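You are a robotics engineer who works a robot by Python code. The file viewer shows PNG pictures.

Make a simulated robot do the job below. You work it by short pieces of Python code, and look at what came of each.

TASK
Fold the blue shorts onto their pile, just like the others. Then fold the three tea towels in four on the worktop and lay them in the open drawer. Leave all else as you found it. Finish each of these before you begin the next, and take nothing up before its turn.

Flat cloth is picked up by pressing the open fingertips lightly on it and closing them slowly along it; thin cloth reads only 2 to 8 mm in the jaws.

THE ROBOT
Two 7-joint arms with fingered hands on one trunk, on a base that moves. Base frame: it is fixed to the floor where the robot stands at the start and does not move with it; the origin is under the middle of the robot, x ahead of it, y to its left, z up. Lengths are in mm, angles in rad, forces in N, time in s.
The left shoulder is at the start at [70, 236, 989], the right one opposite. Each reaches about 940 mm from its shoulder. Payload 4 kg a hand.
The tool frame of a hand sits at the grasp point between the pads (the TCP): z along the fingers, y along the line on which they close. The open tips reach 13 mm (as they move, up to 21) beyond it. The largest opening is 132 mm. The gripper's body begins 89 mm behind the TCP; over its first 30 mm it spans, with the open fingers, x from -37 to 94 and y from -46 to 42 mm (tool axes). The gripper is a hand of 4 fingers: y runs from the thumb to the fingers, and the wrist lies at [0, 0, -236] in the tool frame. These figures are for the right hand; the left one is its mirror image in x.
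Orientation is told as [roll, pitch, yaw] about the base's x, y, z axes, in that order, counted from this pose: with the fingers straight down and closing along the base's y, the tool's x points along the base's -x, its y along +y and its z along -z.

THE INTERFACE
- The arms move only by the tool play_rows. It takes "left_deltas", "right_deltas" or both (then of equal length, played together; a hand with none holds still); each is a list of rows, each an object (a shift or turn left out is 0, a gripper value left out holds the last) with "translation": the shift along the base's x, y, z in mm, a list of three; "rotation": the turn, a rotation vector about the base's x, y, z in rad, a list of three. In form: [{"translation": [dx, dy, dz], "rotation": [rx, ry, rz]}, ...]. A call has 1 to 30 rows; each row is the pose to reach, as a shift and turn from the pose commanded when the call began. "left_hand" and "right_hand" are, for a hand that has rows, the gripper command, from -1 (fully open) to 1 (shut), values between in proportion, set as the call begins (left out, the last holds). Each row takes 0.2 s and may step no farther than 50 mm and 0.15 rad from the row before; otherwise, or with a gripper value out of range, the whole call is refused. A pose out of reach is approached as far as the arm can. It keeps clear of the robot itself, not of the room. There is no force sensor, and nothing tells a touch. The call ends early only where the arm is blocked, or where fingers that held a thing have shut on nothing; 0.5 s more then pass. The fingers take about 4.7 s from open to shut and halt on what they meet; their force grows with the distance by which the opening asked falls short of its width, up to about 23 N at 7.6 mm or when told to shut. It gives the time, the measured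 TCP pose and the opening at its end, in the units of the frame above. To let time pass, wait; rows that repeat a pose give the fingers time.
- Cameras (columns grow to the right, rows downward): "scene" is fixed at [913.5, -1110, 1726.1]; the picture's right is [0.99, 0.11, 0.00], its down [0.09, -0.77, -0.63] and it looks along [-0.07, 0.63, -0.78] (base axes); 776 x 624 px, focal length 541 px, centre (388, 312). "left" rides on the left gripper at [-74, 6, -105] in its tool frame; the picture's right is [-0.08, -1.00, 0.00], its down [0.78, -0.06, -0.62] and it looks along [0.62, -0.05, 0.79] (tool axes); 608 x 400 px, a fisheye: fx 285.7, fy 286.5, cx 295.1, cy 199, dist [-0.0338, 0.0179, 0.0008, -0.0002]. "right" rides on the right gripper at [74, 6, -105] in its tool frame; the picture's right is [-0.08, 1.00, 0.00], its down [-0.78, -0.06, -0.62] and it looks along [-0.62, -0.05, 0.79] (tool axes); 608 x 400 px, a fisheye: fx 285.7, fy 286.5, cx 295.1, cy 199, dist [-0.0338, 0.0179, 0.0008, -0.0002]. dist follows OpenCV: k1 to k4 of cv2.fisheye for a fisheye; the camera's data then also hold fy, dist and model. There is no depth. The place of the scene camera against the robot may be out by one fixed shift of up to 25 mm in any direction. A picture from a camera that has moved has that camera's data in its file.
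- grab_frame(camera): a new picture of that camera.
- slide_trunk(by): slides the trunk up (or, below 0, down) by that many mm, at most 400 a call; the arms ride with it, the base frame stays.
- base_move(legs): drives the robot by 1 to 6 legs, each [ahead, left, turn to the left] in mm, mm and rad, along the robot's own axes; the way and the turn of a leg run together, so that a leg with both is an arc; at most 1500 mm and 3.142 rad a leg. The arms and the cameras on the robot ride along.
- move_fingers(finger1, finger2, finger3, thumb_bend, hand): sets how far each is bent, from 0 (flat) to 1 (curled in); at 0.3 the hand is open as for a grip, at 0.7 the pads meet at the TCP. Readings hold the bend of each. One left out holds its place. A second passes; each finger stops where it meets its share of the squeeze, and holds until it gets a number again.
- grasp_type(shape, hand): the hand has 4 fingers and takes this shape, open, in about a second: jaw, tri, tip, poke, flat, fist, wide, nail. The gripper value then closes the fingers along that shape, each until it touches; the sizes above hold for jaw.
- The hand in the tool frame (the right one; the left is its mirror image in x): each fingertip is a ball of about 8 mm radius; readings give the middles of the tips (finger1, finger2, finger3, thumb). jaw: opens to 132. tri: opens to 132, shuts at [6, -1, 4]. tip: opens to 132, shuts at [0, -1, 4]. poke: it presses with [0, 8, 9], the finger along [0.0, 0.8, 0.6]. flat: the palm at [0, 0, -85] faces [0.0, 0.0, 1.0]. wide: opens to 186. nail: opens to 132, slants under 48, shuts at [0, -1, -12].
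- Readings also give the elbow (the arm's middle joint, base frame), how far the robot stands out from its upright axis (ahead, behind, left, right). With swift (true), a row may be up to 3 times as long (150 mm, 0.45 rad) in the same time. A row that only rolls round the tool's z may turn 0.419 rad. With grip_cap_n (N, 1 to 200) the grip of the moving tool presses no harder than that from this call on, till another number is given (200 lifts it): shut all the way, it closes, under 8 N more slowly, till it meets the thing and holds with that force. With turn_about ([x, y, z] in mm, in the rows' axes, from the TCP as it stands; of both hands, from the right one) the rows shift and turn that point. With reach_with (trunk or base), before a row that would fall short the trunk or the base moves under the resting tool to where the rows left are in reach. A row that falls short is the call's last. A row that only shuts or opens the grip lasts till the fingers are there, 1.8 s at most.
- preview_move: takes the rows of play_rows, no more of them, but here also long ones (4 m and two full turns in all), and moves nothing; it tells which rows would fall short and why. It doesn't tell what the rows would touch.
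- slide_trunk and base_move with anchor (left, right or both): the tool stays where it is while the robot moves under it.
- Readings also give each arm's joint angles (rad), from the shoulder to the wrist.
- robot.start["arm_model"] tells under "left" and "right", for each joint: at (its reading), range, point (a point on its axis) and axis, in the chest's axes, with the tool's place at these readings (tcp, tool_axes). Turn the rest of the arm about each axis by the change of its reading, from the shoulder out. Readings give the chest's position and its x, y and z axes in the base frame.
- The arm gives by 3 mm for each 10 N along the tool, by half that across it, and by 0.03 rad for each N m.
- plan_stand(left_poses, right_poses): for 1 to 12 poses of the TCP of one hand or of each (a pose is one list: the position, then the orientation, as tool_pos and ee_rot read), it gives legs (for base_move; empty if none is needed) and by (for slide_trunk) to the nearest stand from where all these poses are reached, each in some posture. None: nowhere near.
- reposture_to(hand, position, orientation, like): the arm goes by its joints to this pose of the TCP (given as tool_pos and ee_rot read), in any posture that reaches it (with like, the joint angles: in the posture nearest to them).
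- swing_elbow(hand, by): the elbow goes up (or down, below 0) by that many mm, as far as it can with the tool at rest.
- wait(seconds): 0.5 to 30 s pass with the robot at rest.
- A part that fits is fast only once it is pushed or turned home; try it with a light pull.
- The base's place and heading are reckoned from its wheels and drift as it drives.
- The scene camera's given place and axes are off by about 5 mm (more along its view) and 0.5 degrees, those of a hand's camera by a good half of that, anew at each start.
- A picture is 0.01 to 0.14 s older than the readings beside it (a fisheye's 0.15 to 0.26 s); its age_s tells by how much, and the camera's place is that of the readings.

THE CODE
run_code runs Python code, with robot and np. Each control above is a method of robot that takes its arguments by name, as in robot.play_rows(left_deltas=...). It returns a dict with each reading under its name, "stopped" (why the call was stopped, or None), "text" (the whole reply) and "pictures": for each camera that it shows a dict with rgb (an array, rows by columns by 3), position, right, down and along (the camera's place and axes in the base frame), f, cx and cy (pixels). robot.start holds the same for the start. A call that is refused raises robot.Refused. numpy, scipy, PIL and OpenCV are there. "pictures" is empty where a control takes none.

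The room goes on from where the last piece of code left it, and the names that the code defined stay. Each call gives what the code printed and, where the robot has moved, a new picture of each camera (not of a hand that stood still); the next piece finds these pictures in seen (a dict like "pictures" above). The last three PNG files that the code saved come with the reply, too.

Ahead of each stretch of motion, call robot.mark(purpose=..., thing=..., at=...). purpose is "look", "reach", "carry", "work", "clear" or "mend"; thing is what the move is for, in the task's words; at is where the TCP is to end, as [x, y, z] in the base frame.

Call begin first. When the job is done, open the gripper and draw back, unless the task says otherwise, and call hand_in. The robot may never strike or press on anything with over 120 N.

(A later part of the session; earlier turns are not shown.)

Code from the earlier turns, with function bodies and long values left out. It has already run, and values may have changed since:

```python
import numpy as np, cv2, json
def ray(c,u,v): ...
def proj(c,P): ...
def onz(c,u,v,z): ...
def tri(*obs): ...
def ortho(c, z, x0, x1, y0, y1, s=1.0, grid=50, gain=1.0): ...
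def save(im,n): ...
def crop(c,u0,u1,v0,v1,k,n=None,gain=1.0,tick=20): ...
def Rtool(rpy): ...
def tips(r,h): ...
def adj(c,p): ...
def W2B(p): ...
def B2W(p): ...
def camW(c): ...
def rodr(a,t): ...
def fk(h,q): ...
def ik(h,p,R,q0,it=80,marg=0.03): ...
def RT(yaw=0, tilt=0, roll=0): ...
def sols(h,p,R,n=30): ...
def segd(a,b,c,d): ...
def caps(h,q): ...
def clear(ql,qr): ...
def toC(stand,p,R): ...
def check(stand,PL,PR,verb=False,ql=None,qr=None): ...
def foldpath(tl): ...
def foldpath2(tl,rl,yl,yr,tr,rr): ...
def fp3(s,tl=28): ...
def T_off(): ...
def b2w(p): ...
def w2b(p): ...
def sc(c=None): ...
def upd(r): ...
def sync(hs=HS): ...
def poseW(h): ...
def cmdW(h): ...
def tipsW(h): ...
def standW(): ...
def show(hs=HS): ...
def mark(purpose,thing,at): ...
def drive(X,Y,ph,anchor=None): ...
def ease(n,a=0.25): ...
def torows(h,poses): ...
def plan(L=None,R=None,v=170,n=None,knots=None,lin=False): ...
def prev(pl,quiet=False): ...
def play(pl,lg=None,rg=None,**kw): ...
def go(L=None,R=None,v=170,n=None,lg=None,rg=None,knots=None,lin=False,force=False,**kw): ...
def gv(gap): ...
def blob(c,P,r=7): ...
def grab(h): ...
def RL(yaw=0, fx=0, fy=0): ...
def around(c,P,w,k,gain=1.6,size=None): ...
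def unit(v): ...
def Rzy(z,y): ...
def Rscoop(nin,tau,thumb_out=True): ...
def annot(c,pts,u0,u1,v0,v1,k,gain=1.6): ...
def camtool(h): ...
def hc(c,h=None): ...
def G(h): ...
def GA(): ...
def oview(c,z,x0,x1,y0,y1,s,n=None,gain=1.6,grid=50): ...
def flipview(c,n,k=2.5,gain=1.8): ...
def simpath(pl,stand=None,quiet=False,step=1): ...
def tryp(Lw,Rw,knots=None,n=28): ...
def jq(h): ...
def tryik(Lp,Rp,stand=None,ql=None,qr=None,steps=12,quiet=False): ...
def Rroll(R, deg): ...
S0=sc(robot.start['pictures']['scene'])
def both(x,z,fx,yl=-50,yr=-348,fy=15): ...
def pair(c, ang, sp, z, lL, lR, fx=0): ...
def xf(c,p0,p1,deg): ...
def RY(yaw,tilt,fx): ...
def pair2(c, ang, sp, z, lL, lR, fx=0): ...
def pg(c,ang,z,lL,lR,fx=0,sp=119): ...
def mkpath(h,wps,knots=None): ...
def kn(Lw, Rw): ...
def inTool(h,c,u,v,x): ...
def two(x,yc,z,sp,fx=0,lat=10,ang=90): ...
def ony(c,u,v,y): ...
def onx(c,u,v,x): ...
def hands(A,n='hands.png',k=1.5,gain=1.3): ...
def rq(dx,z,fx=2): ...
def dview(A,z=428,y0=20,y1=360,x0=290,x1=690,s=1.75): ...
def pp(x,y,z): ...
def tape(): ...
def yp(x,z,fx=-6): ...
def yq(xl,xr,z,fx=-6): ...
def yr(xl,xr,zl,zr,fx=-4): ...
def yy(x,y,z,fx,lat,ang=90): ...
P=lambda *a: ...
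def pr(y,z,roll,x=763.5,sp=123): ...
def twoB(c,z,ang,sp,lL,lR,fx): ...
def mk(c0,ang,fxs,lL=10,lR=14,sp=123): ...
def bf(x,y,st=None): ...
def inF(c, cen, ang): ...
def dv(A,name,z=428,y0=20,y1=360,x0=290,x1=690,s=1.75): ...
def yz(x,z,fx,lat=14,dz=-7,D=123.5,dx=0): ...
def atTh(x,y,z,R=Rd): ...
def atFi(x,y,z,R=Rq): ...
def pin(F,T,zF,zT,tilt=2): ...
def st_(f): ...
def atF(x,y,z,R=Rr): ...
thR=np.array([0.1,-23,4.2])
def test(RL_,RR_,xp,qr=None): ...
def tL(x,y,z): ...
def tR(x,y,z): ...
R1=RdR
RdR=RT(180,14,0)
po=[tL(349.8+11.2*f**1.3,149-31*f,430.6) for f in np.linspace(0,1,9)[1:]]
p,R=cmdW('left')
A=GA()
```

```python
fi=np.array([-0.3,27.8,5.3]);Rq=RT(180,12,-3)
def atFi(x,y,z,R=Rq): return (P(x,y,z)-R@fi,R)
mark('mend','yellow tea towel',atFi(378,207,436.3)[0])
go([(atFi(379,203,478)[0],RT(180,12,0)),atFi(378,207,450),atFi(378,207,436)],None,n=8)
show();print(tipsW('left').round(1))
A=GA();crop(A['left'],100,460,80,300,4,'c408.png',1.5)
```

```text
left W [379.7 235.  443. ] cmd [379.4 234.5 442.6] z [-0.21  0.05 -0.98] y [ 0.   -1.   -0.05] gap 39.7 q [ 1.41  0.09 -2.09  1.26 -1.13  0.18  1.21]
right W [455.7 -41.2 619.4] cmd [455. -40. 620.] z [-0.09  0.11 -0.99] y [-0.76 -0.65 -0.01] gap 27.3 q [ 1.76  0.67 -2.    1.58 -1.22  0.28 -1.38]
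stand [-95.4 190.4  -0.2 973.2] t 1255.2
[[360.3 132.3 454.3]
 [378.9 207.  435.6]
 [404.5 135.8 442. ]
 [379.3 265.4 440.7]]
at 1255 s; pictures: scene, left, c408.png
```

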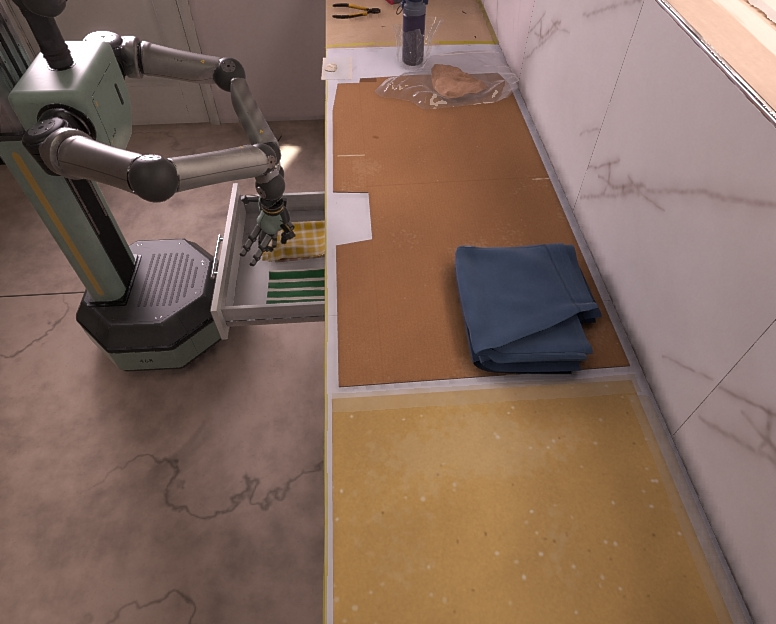

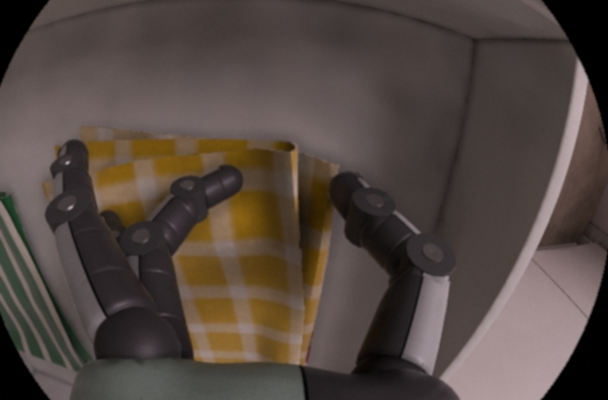

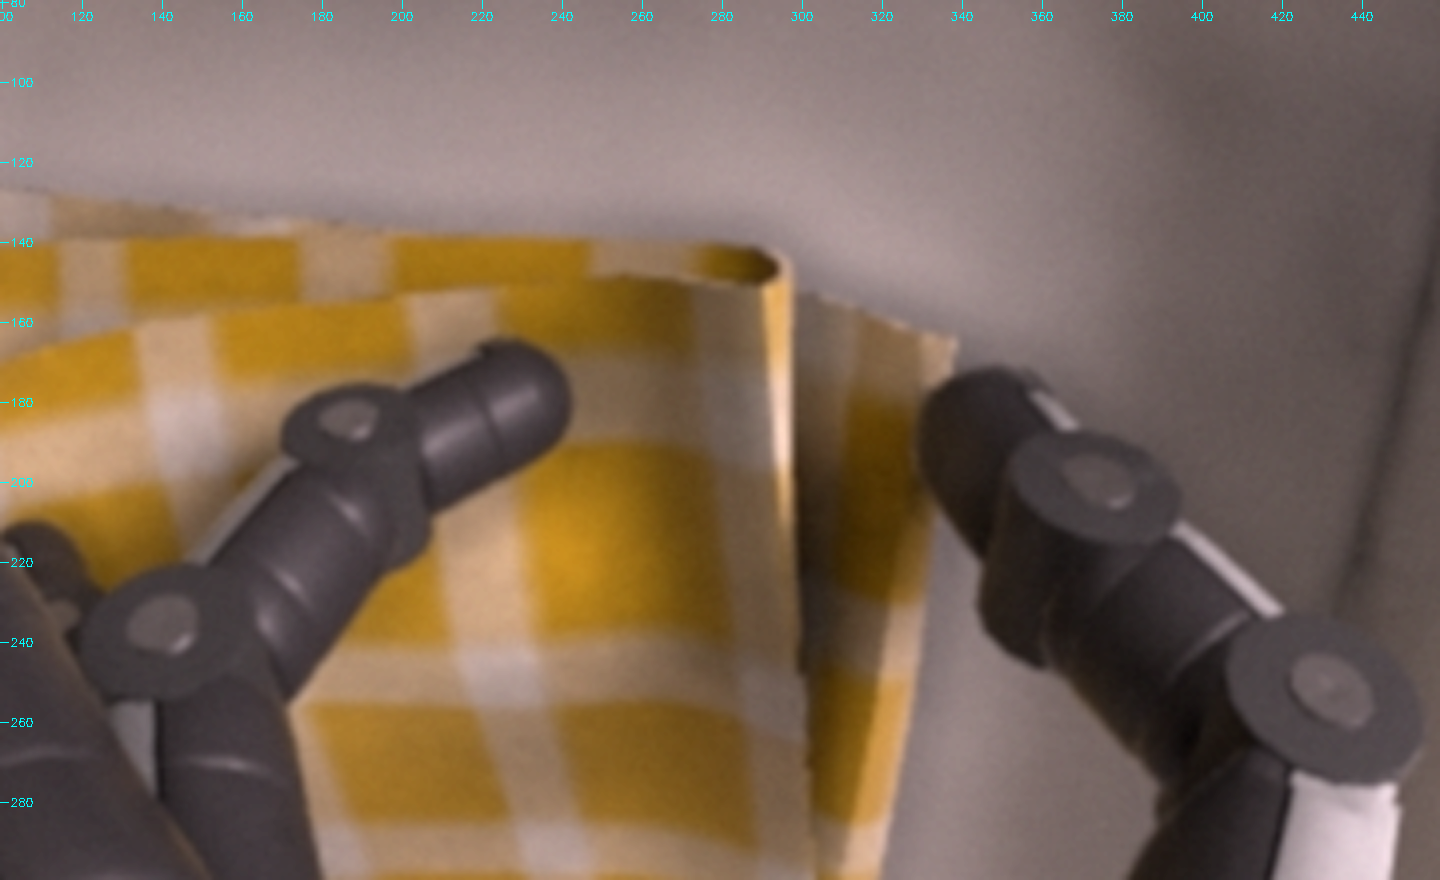

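```python
Rq=RT(180,12,-5)
p0=atFi(378,207,435.8,Rq)[0]
po=[(p0+np.array([0,-15*f,-0.8*f]),Rq) for f in (0.1,0.28,0.46,0.64,0.82,1,1,1)]
play({'left':po},lg=gv(2))
show();print(tipsW('left').round(1))
A=GA();crop(A['left'],100,460,80,300,4,'c409.png',1.5)
```

```text
left W [379.2 218.8 443.8] cmd [379.4 219.2 442.5] z [-0.21  0.08 -0.97] y [ 0.01 -1.   -0.08] gap 0.0 q [ 1.4   0.02 -2.09  1.2  -1.17  0.19  1.23]
right W [455.6 -41.3 619.4] cmd [455. -40. 620.] z [-0.09  0.12 -0.99] y [-0.76 -0.65 -0.01] gap 27.3 q [ 1.76  0.67 -2.    1.58 -1.22  0.28 -1.38]
stand [-95.4 190.4  -0.2 973.2] t 1257.3
[[359.9 115.8 451.4]
 [377.9 214.3 438.2]
 [404.2 120.8 438.4]
 [377.4 232.1 440.5]]
at 1258 s; pictures: scene, left, c409.png
```

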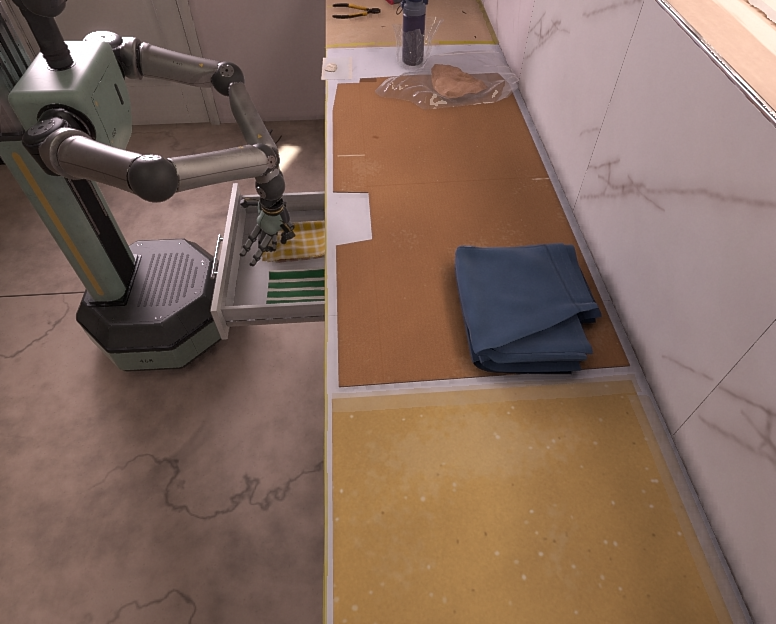

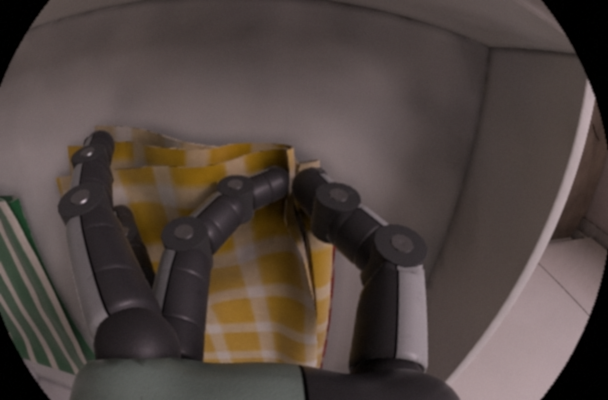

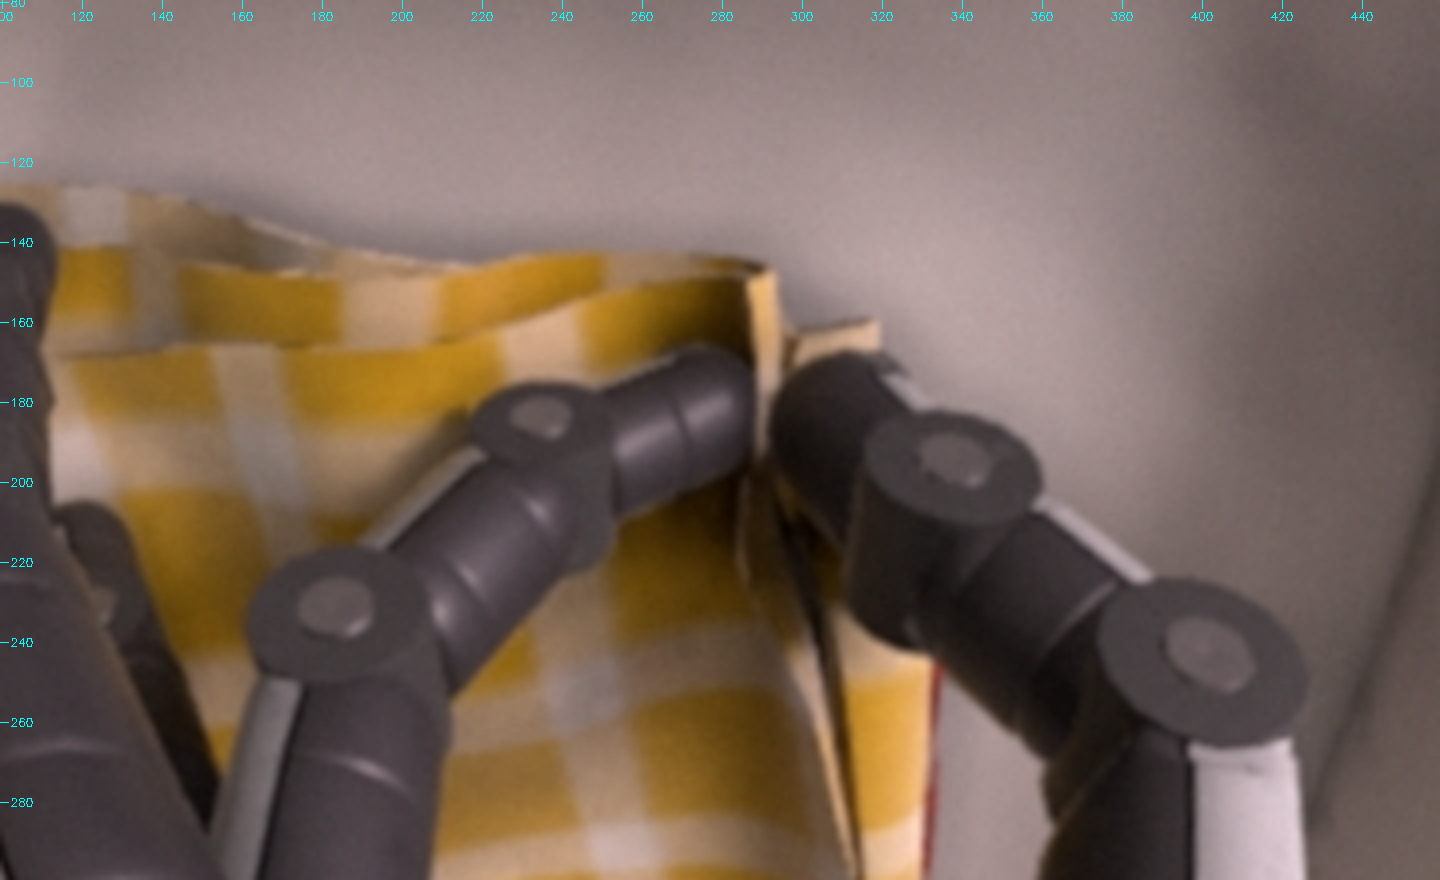

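```python
mark('mend','yellow tea towel',P(380,256,457))
W=[(P(379.4,221,453),RT(180,12,2)),(P(379.5,230,460),RT(178,12,6)),(P(380,242,460),RT(176,12,8))]
go(W,None,n=8)
show();print(tipsW('left').round(1))
A=GA();crop(A['left'],60,420,80,300,4,'c410.png',1.5);im=oview(A['left'],425,310,450,60,300,5,'o410.png',1.5,10)
```

```text
left W [379.8 242.4 460.7] cmd [380. 242. 460.] z [-0.21 -0.12 -0.97] y [-0.07 -0.99  0.14] gap 0.0 q [ 1.44  0.27 -2.06  1.42 -1.01  0.2   1.09]
right W [455.6 -41.1 619.4] cmd [455. -40. 620.] z [-0.09  0.11 -0.99] y [-0.76 -0.65 -0.01] gap 27.3 q [ 1.76  0.67 -2.    1.58 -1.22  0.28 -1.38]
stand [-95.4 190.4  -0.2 973.4] t 1260.0
[[351.5 166.3 472.1]
 [378.1 236.8 456.2]
 [395.9 162.6 463.2]
 [380.1 254.  455.7]]
at 1260 s; pictures: scene, left, c410.png, o410.png
```

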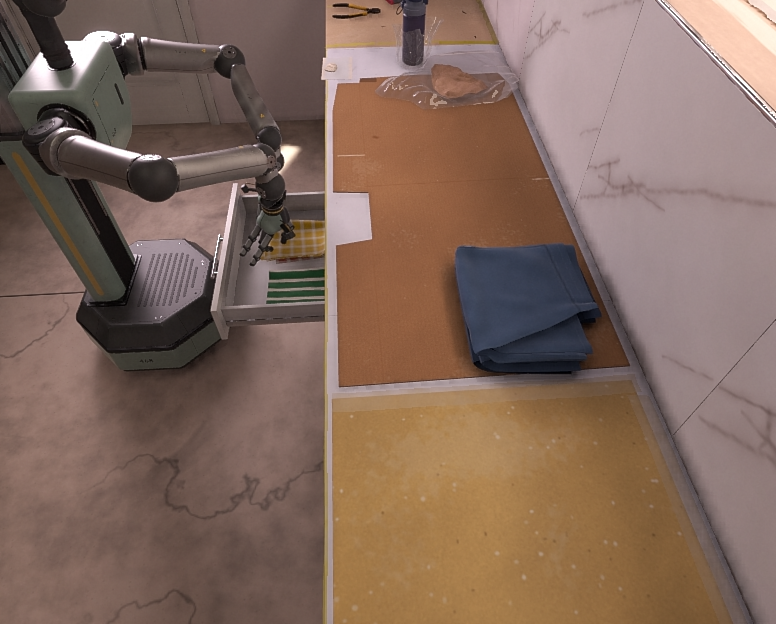

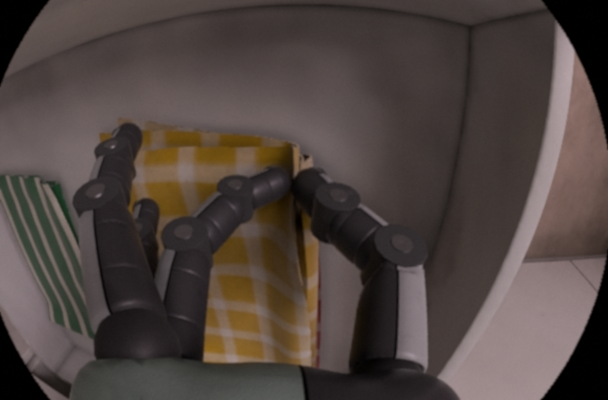

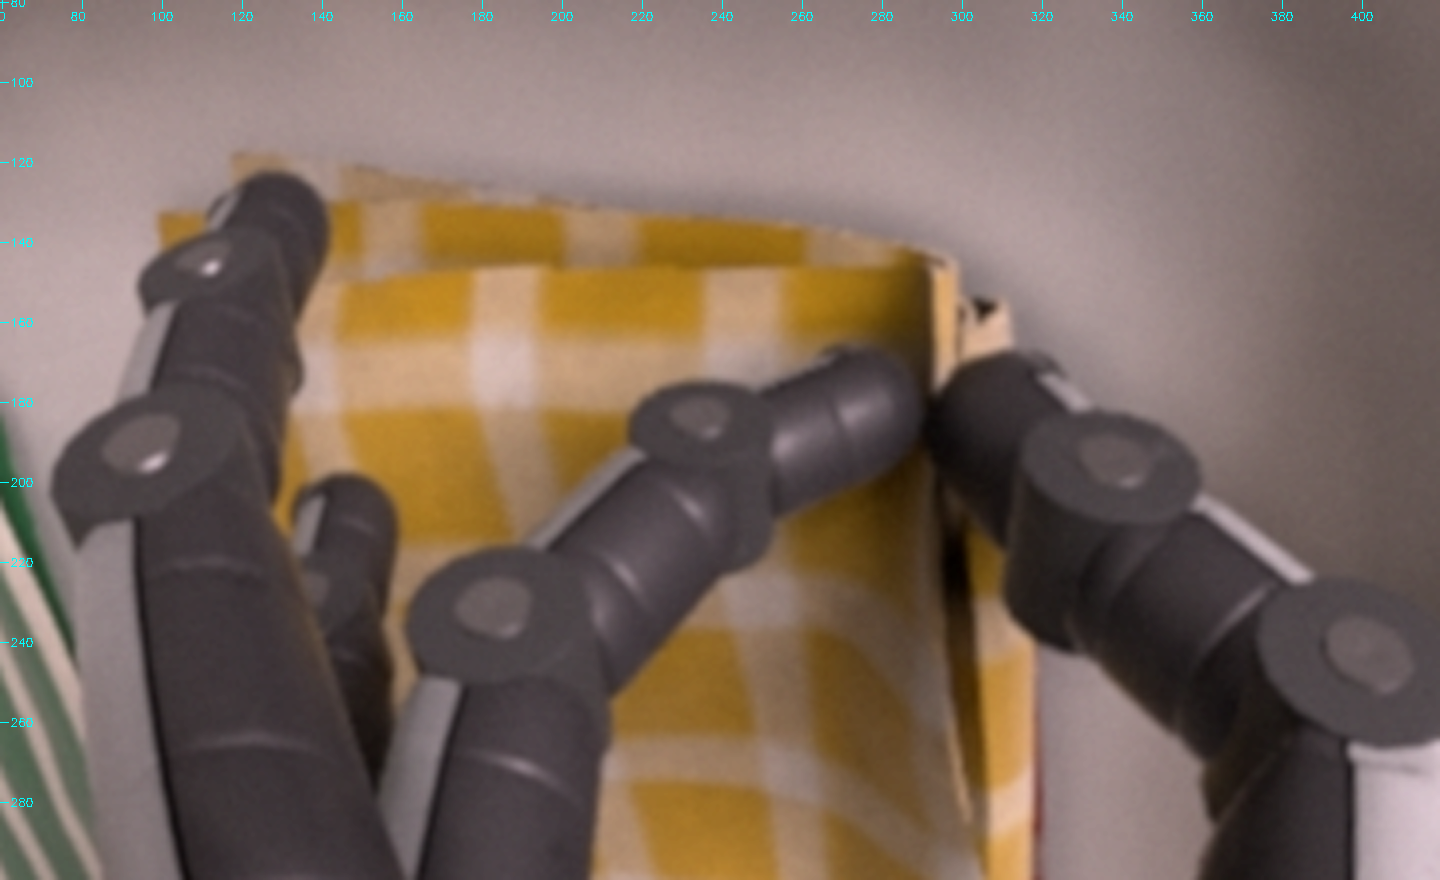

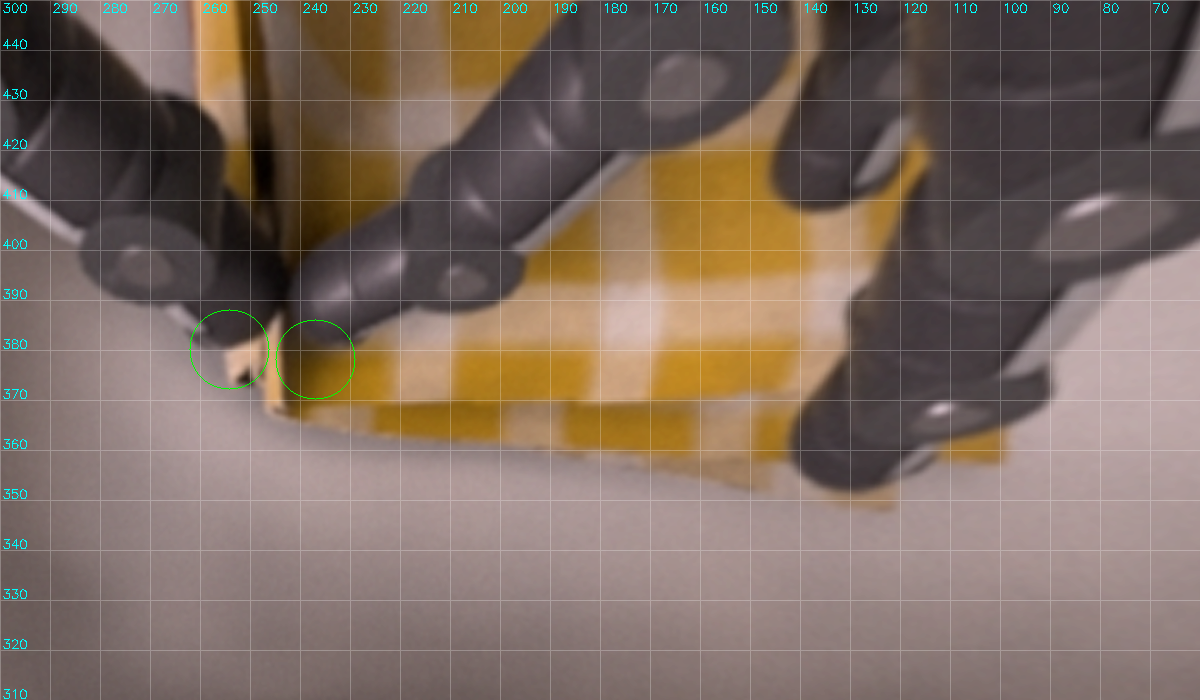

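```python
mark('mend','yellow tea towel',P(385,215,520))
go([(P(382,236,485),RT(178,11,5)),(P(385,215,520),RT(180,10,2))],None,n=7,lg=gv(40))
show()
A=GA();hands(A,'h411.png');crop(A['left'],80,440,20,280,4,'c411.png',1.4);dv(A,'o411.png',428,40,320,320,670,2.1)
```

```text
left W [384.5 214.7 520.3] cmd [385. 215. 520.] z [-0.18 -0.04 -0.98] y [-0.   -1.    0.04] gap 42.1 q [ 1.53  0.19 -1.98  1.47 -1.16  0.18  1.28]
right W [455.7 -41.2 619.4] cmd [455. -40. 620.] z [-0.09  0.11 -0.99] y [-0.76 -0.65 -0.01] gap 27.3 q [ 1.76  0.67 -2.    1.58 -1.22  0.28 -1.38]
stand [-95.4 190.4  -0.2 973.4] t 1261.8
at 1262 s; pictures: scene, left, h411.png, c411.png, o411.png
```

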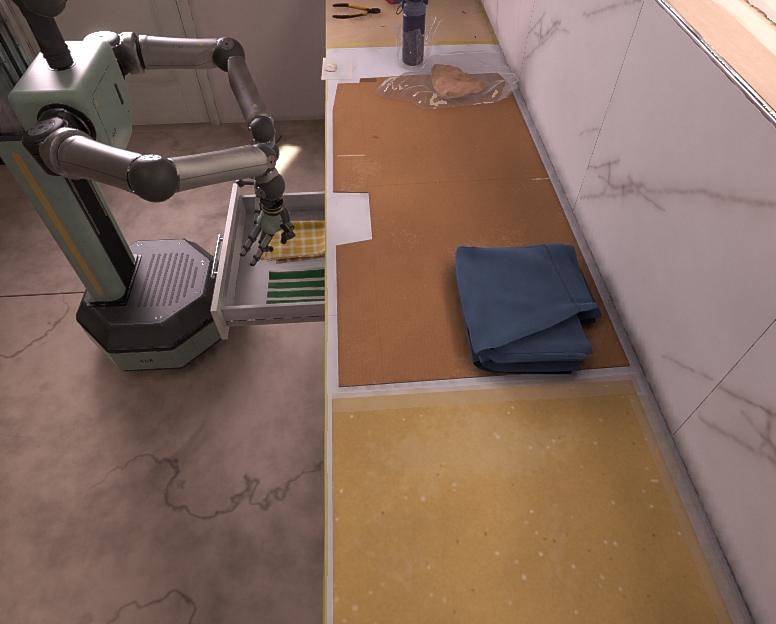

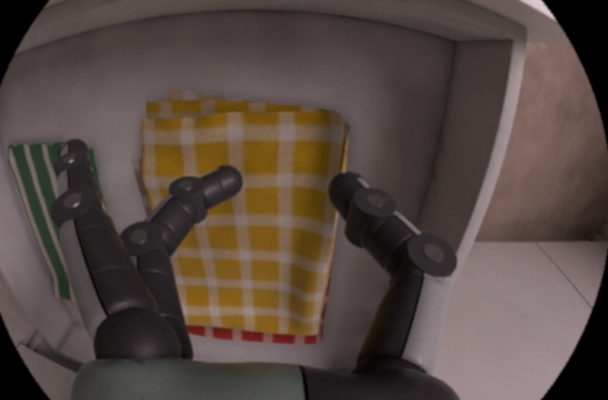

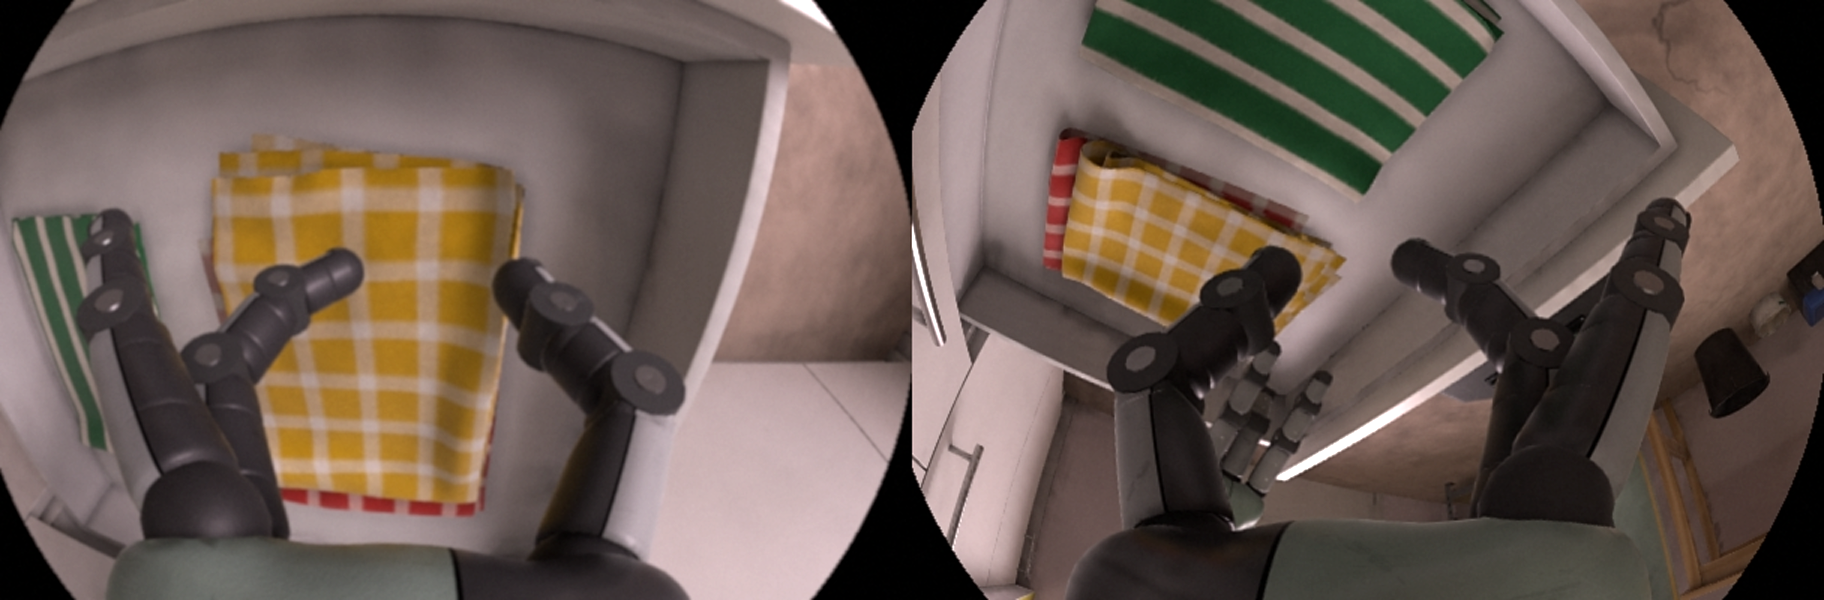

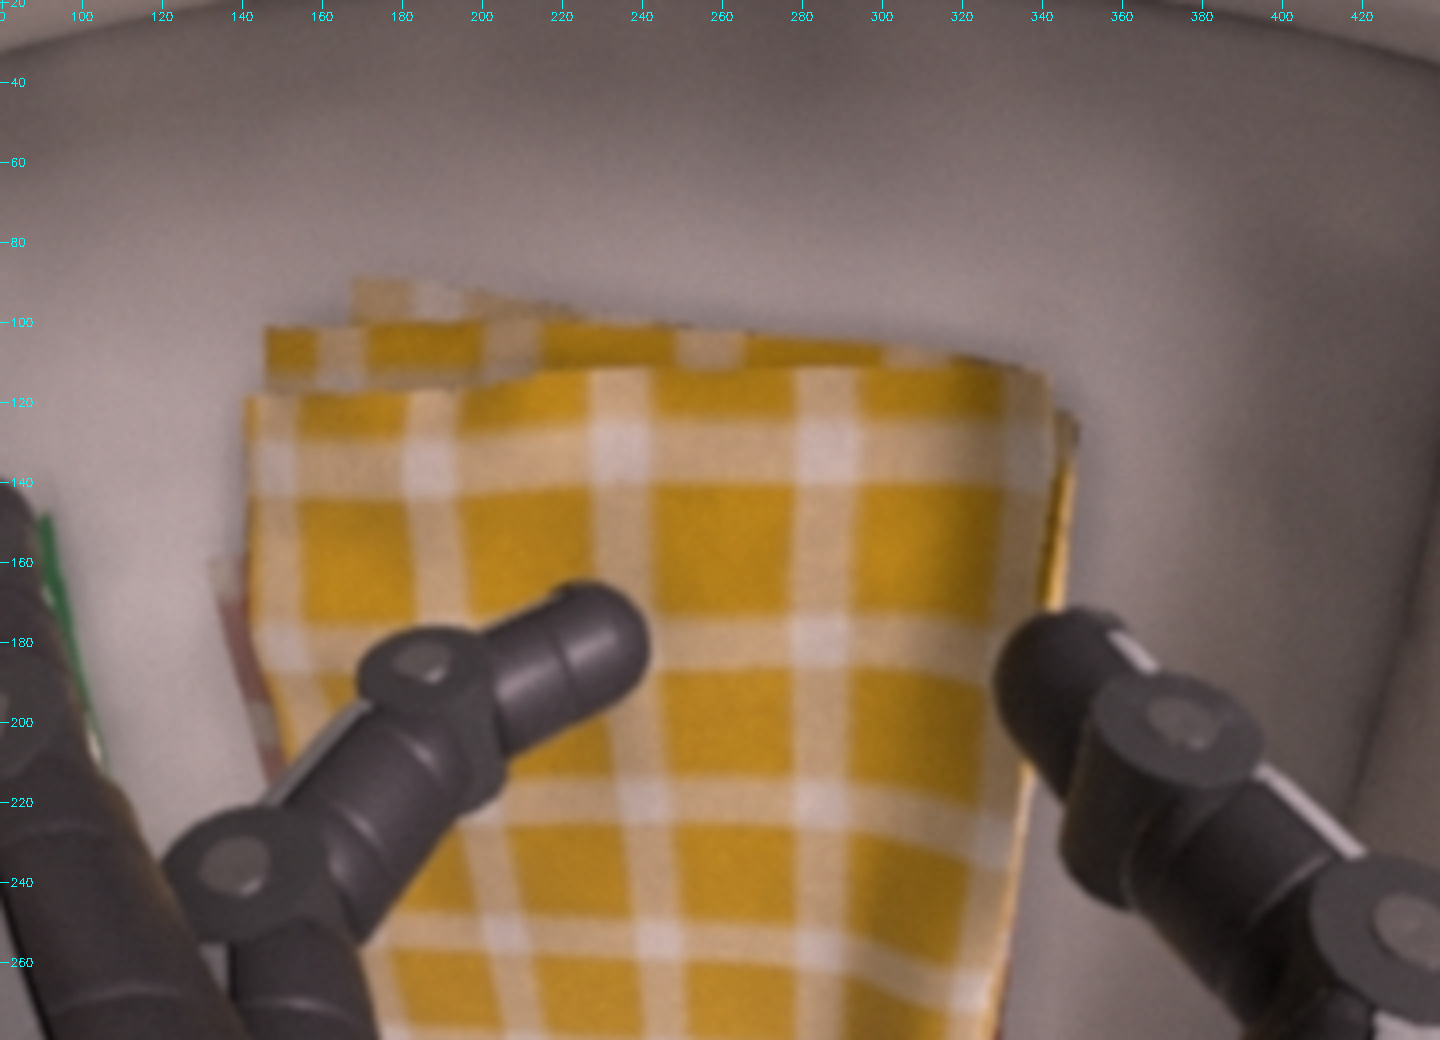

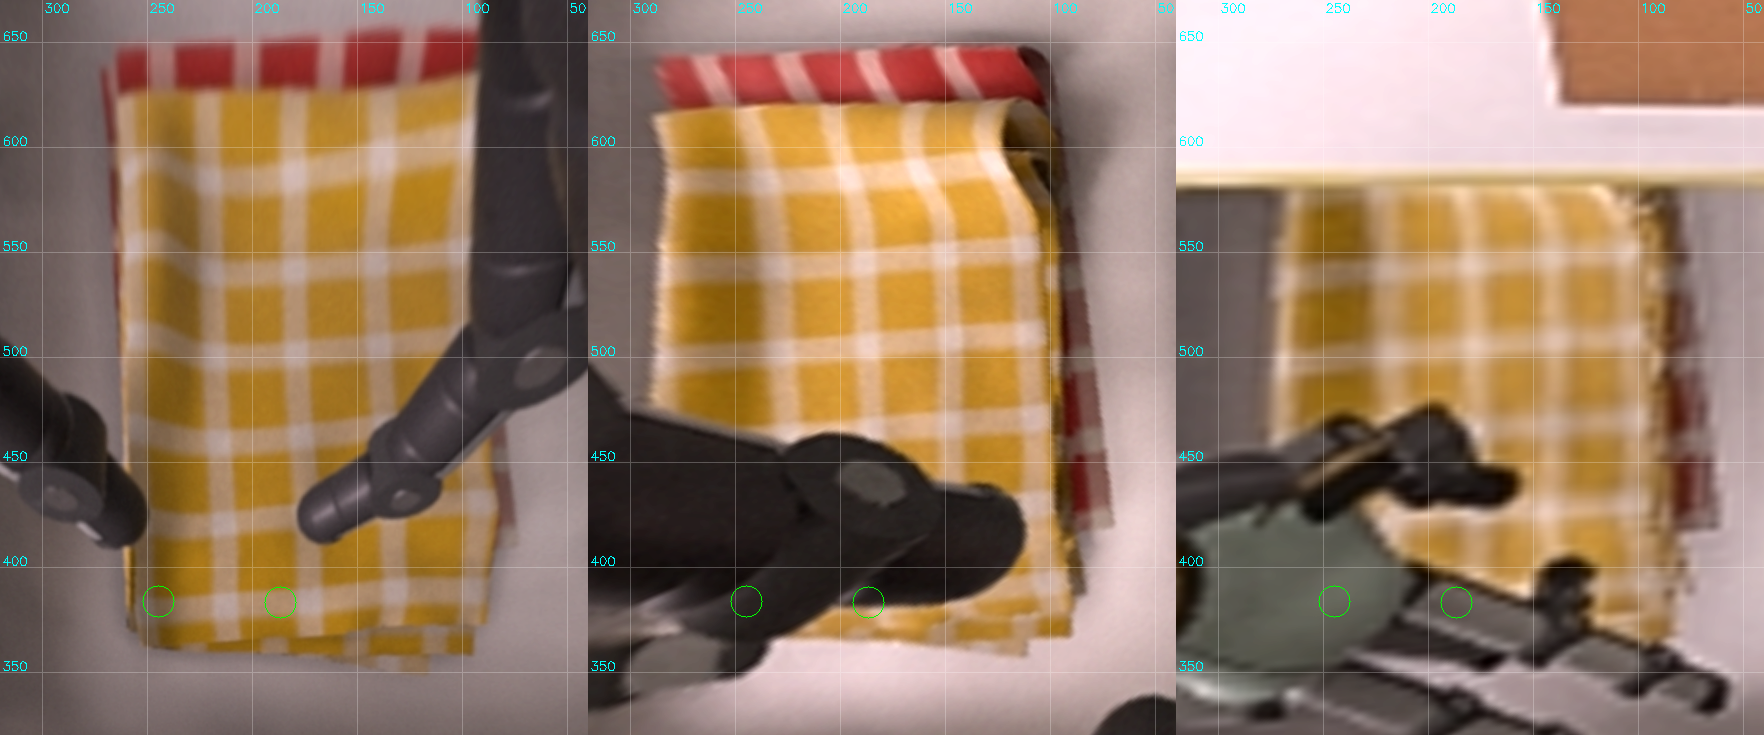

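```python
L6,R6=A['left'],A['right']
crop(R6,235,305,130,200,14,'c412.png',2.0)
crop(A['scene'],250,330,215,275,14,'c413.png',1.3)
print('outF',onz(L6,141,118,432),'inF',onz(L6,146,101,424),'inT',onz(L6,167.5,88.5,422))
```

```text
outF [371.41212243  91.52879675 432.        ] inF [358.47169461  92.83273498 424.        ] inT [349.03870609 113.22167277 422.        ]
at 1262 s; pictures: c412.png, c413.png
```

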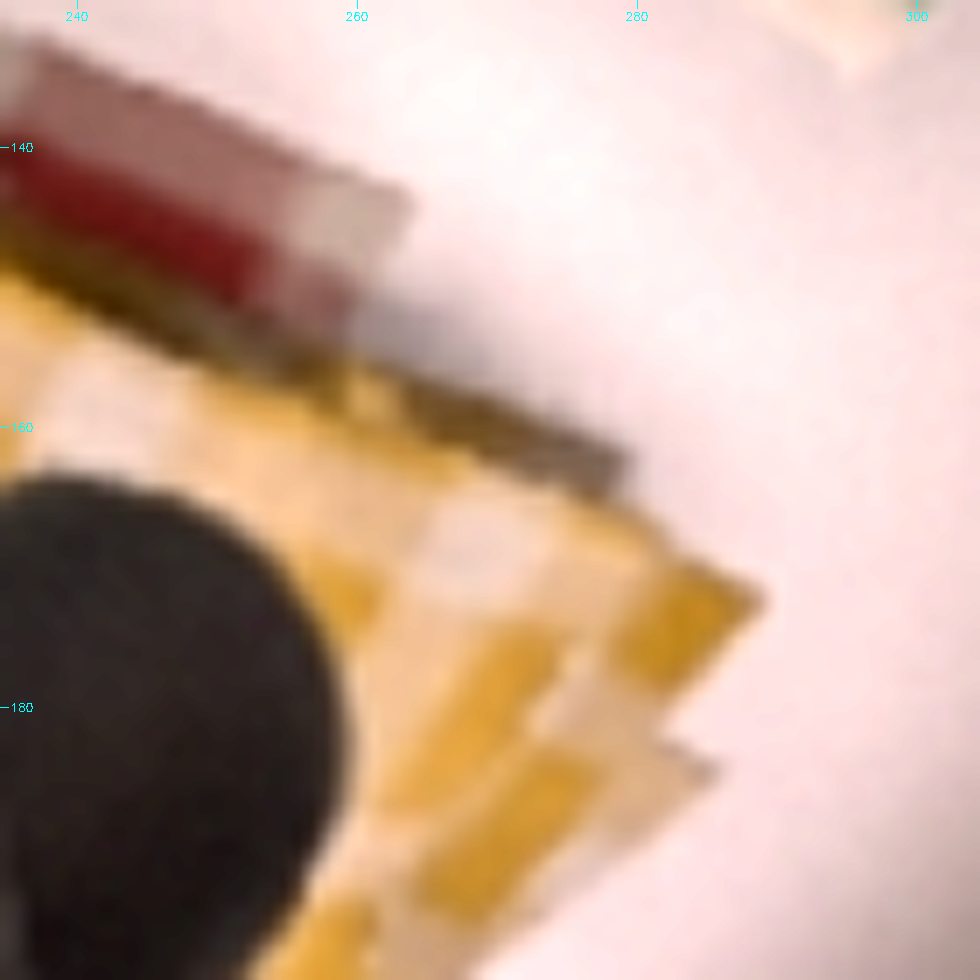

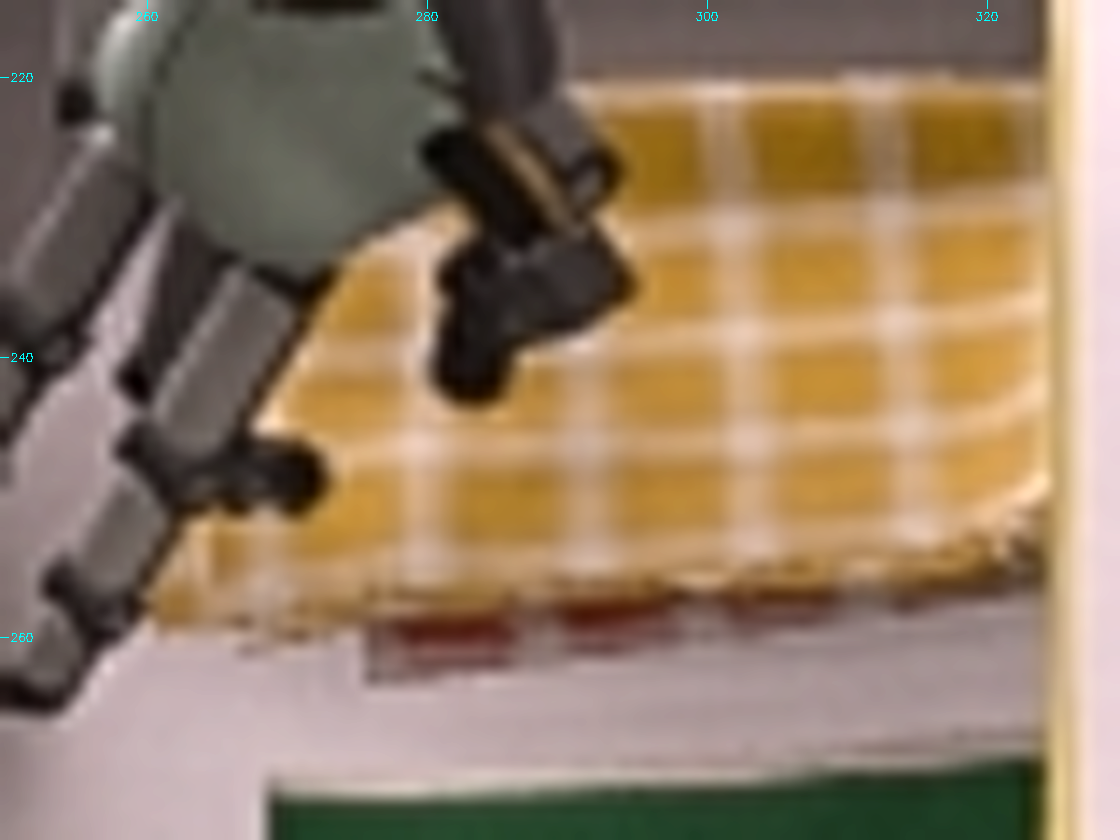

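```python
C={'outT':onz(R6,280,162,422),'inT':onz(R6,286.3,184.5,422),'inF':onz(R6,289.3,172.5,424),'outF':onz(R6,281.5,168,432)}
for k,v in C.items(): print(k,v.round(1))
import itertools
for a,b in itertools.combinations(C,2): print(a,b,round(np.linalg.norm((C[a]-C[b])[:2]),1))
print('red corner',onz(R6,264.5,143.5,422).round(1))
```

```text
outT [384.6  86.7 422. ]
inT [354.3 115.6 422. ]
inF [364.8  93.1 424. ]
outF [381.5  87.  432. ]
outT inT 41.9
outT inF 20.8
outT outF 3.0
inT inF 24.8
inT outF 39.5
inF outF 17.8
red corner [417.5  73.  422. ]
at 1262 s; pictures: none, as the robot has not moved
```

```python
Lw=[(P(378,240,600),RT(170,6,0)),(P(345,300,740),RT(140,0,0))]
Rw=[(P(425,-50,665),RT(122,6,0)),(P(345,-60,745),RT(100,0,0))]
k=kn(Lw,Rw);q=tryik(Lw,Rw)
if tryp(Lw,Rw,k,n=18):
    mark('clear','yellow tea towel',P(345,300,740))
    go(Lw,Rw,n=18,knots=k,lg=-1,rg=-1)
show()
A=GA();hands(A,'h414.png');dv(A,'o414.png',432,-190,380,240,720,1.15)
a=oview(S0,856,600,1240,-760,560,0.7,None,1.2,100);b=oview(A['scene'],856,600,1240,-760,560,0.7,None,1.2,100);save(np.hstack([a,b]),'o415.png')
```

```text
[np.float64(0.1), np.float64(0.1)] clr 197 [ 1.7   0.26 -1.95  1.68 -1.25  0.19  1.23] [ 1.84  0.76 -1.96  1.74 -1.3   0.26 -1.17]
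[np.float64(0.1), np.float64(0.0)] clr 241 [ 2.01  0.52 -1.85  2.07 -1.34  0.31  0.84] [ 2.09  0.89 -1.94  2.14 -1.43  0.29 -0.54]
n 18 every row is in reach
left W [345.7 299.7 740.5] cmd [345. 300. 740.] z [ 0.   -0.01 -1.  ] y [-0.64 -0.77  0.  ] gap 131.2 q [ 2.14  0.5  -1.98  2.11 -1.21  0.35  0.88]
right W [345.3 -60.6 745. ] cmd [345. -60. 745.] z [ 0.01  0.   -1.  ] y [-0.98 -0.18 -0.01] gap 132.0 q [ 2.23  0.86 -2.11  2.18 -1.32  0.32 -0.5 ]
stand [-95.4 190.4  -0.2 973. ] t 1265.9
at 1266 s; pictures: scene, right, left, h414.png, o414.png, o415.png
```

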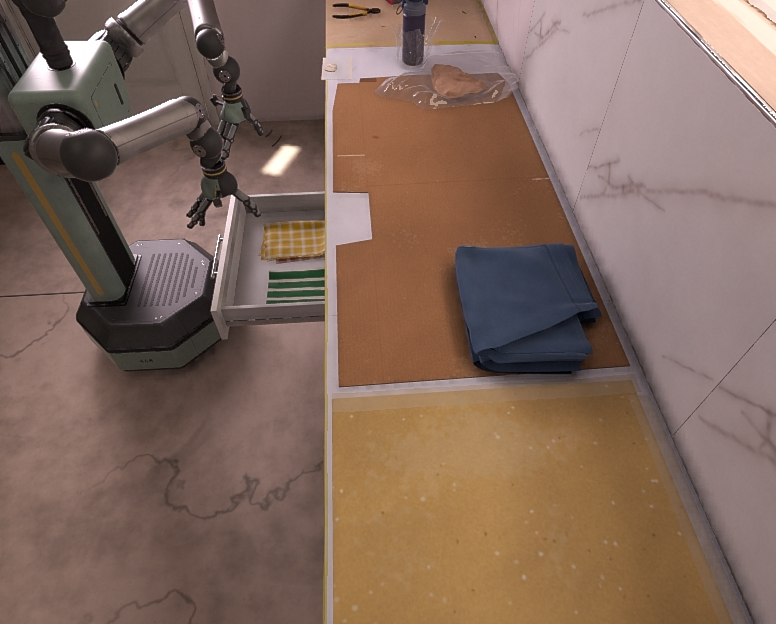

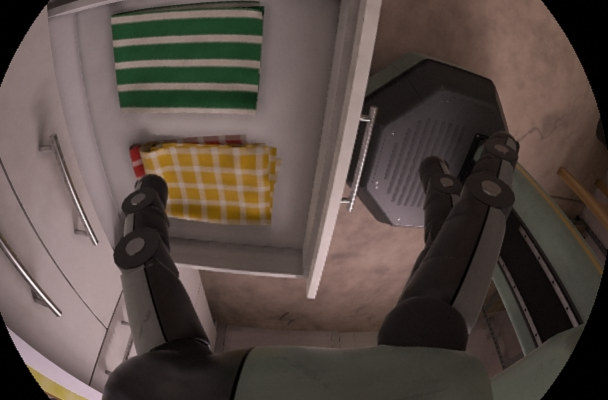

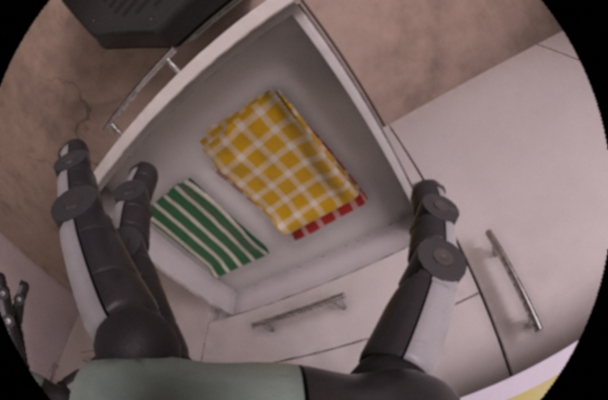

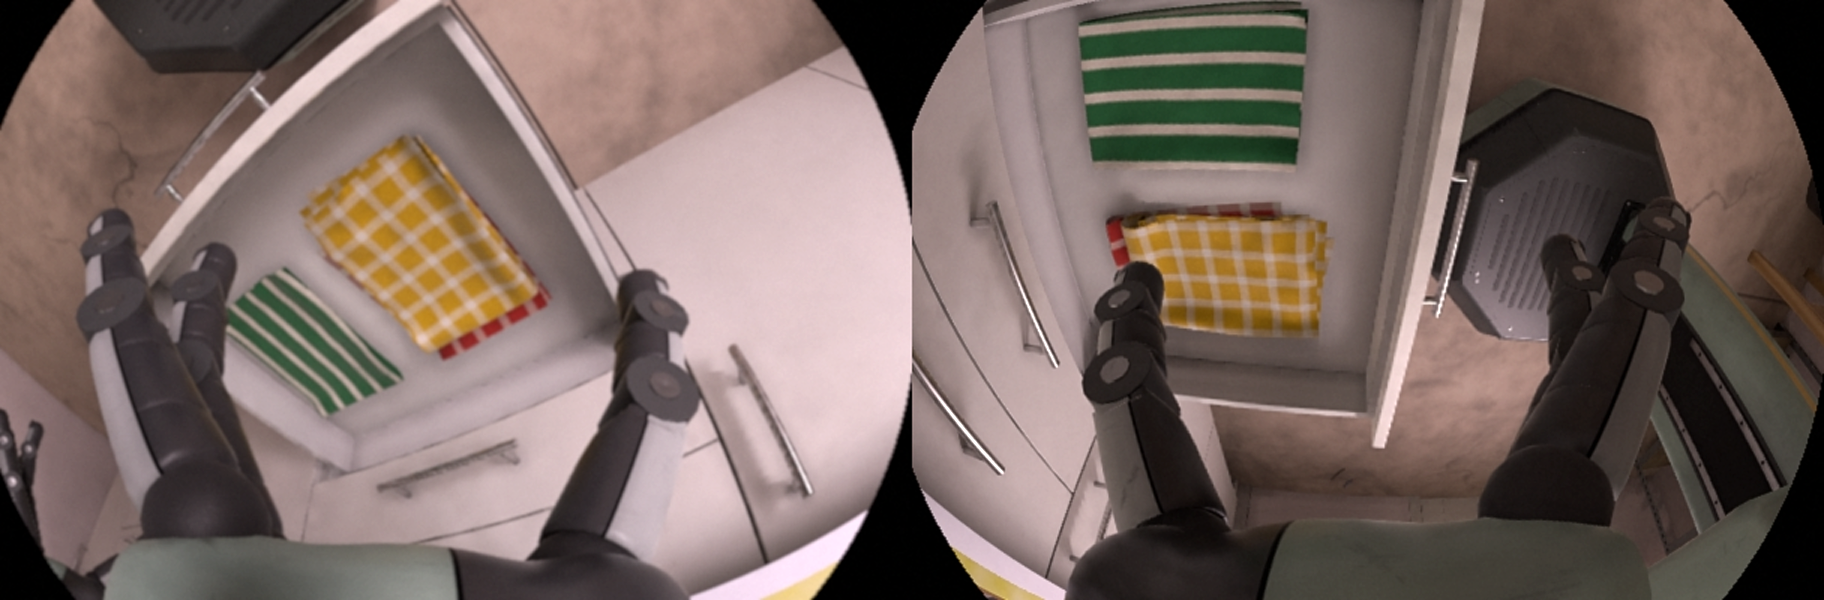

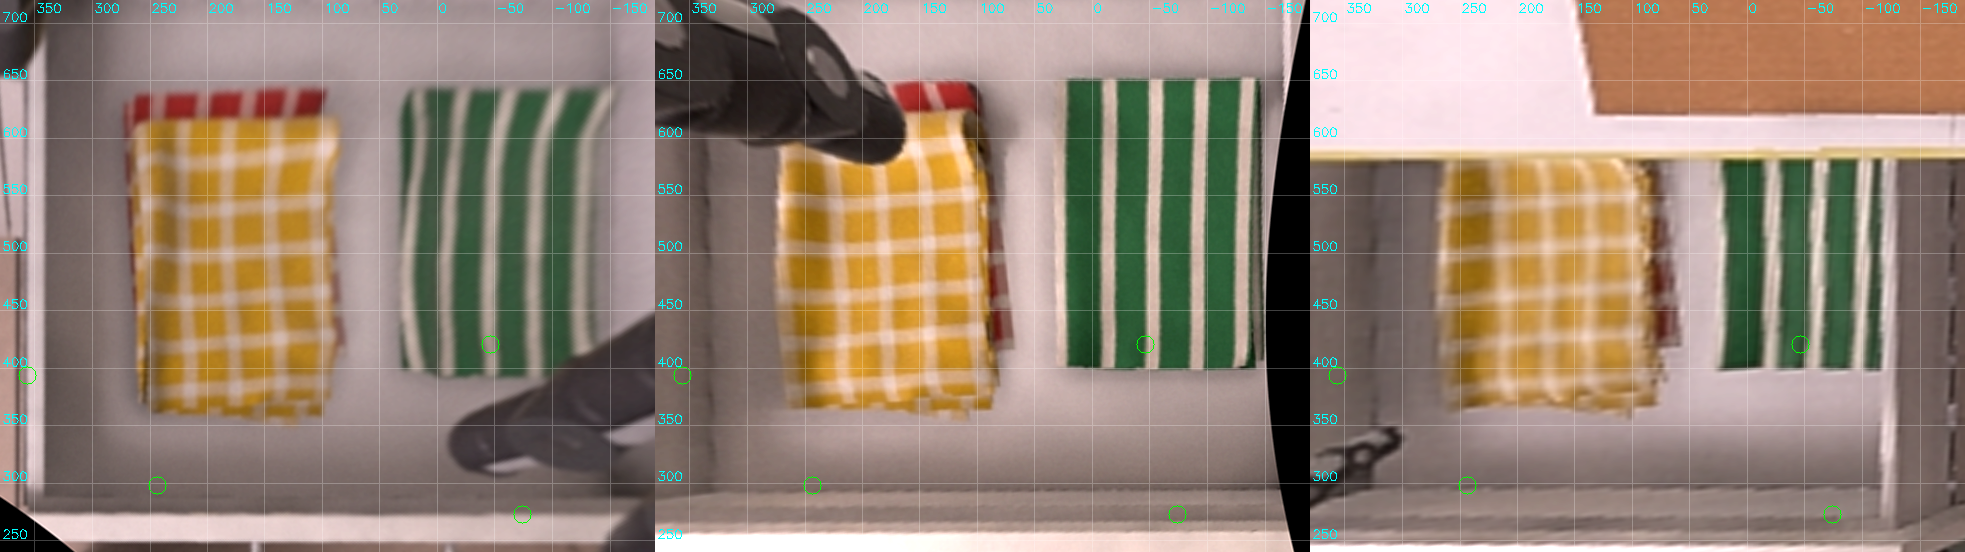

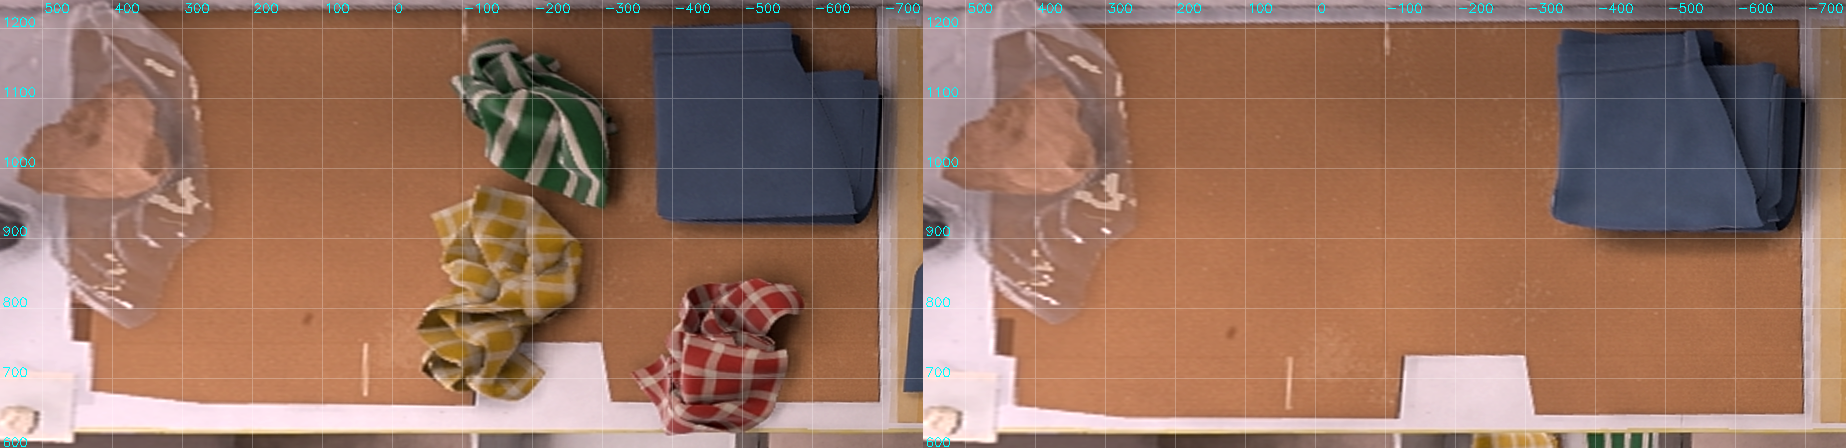

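```python
save(np.hstack([np.asarray(S0['rgb']),np.asarray(A['scene']['rgb'])]),'s416.png')
```

```text
at 1266 s; pictures: s416.png
```

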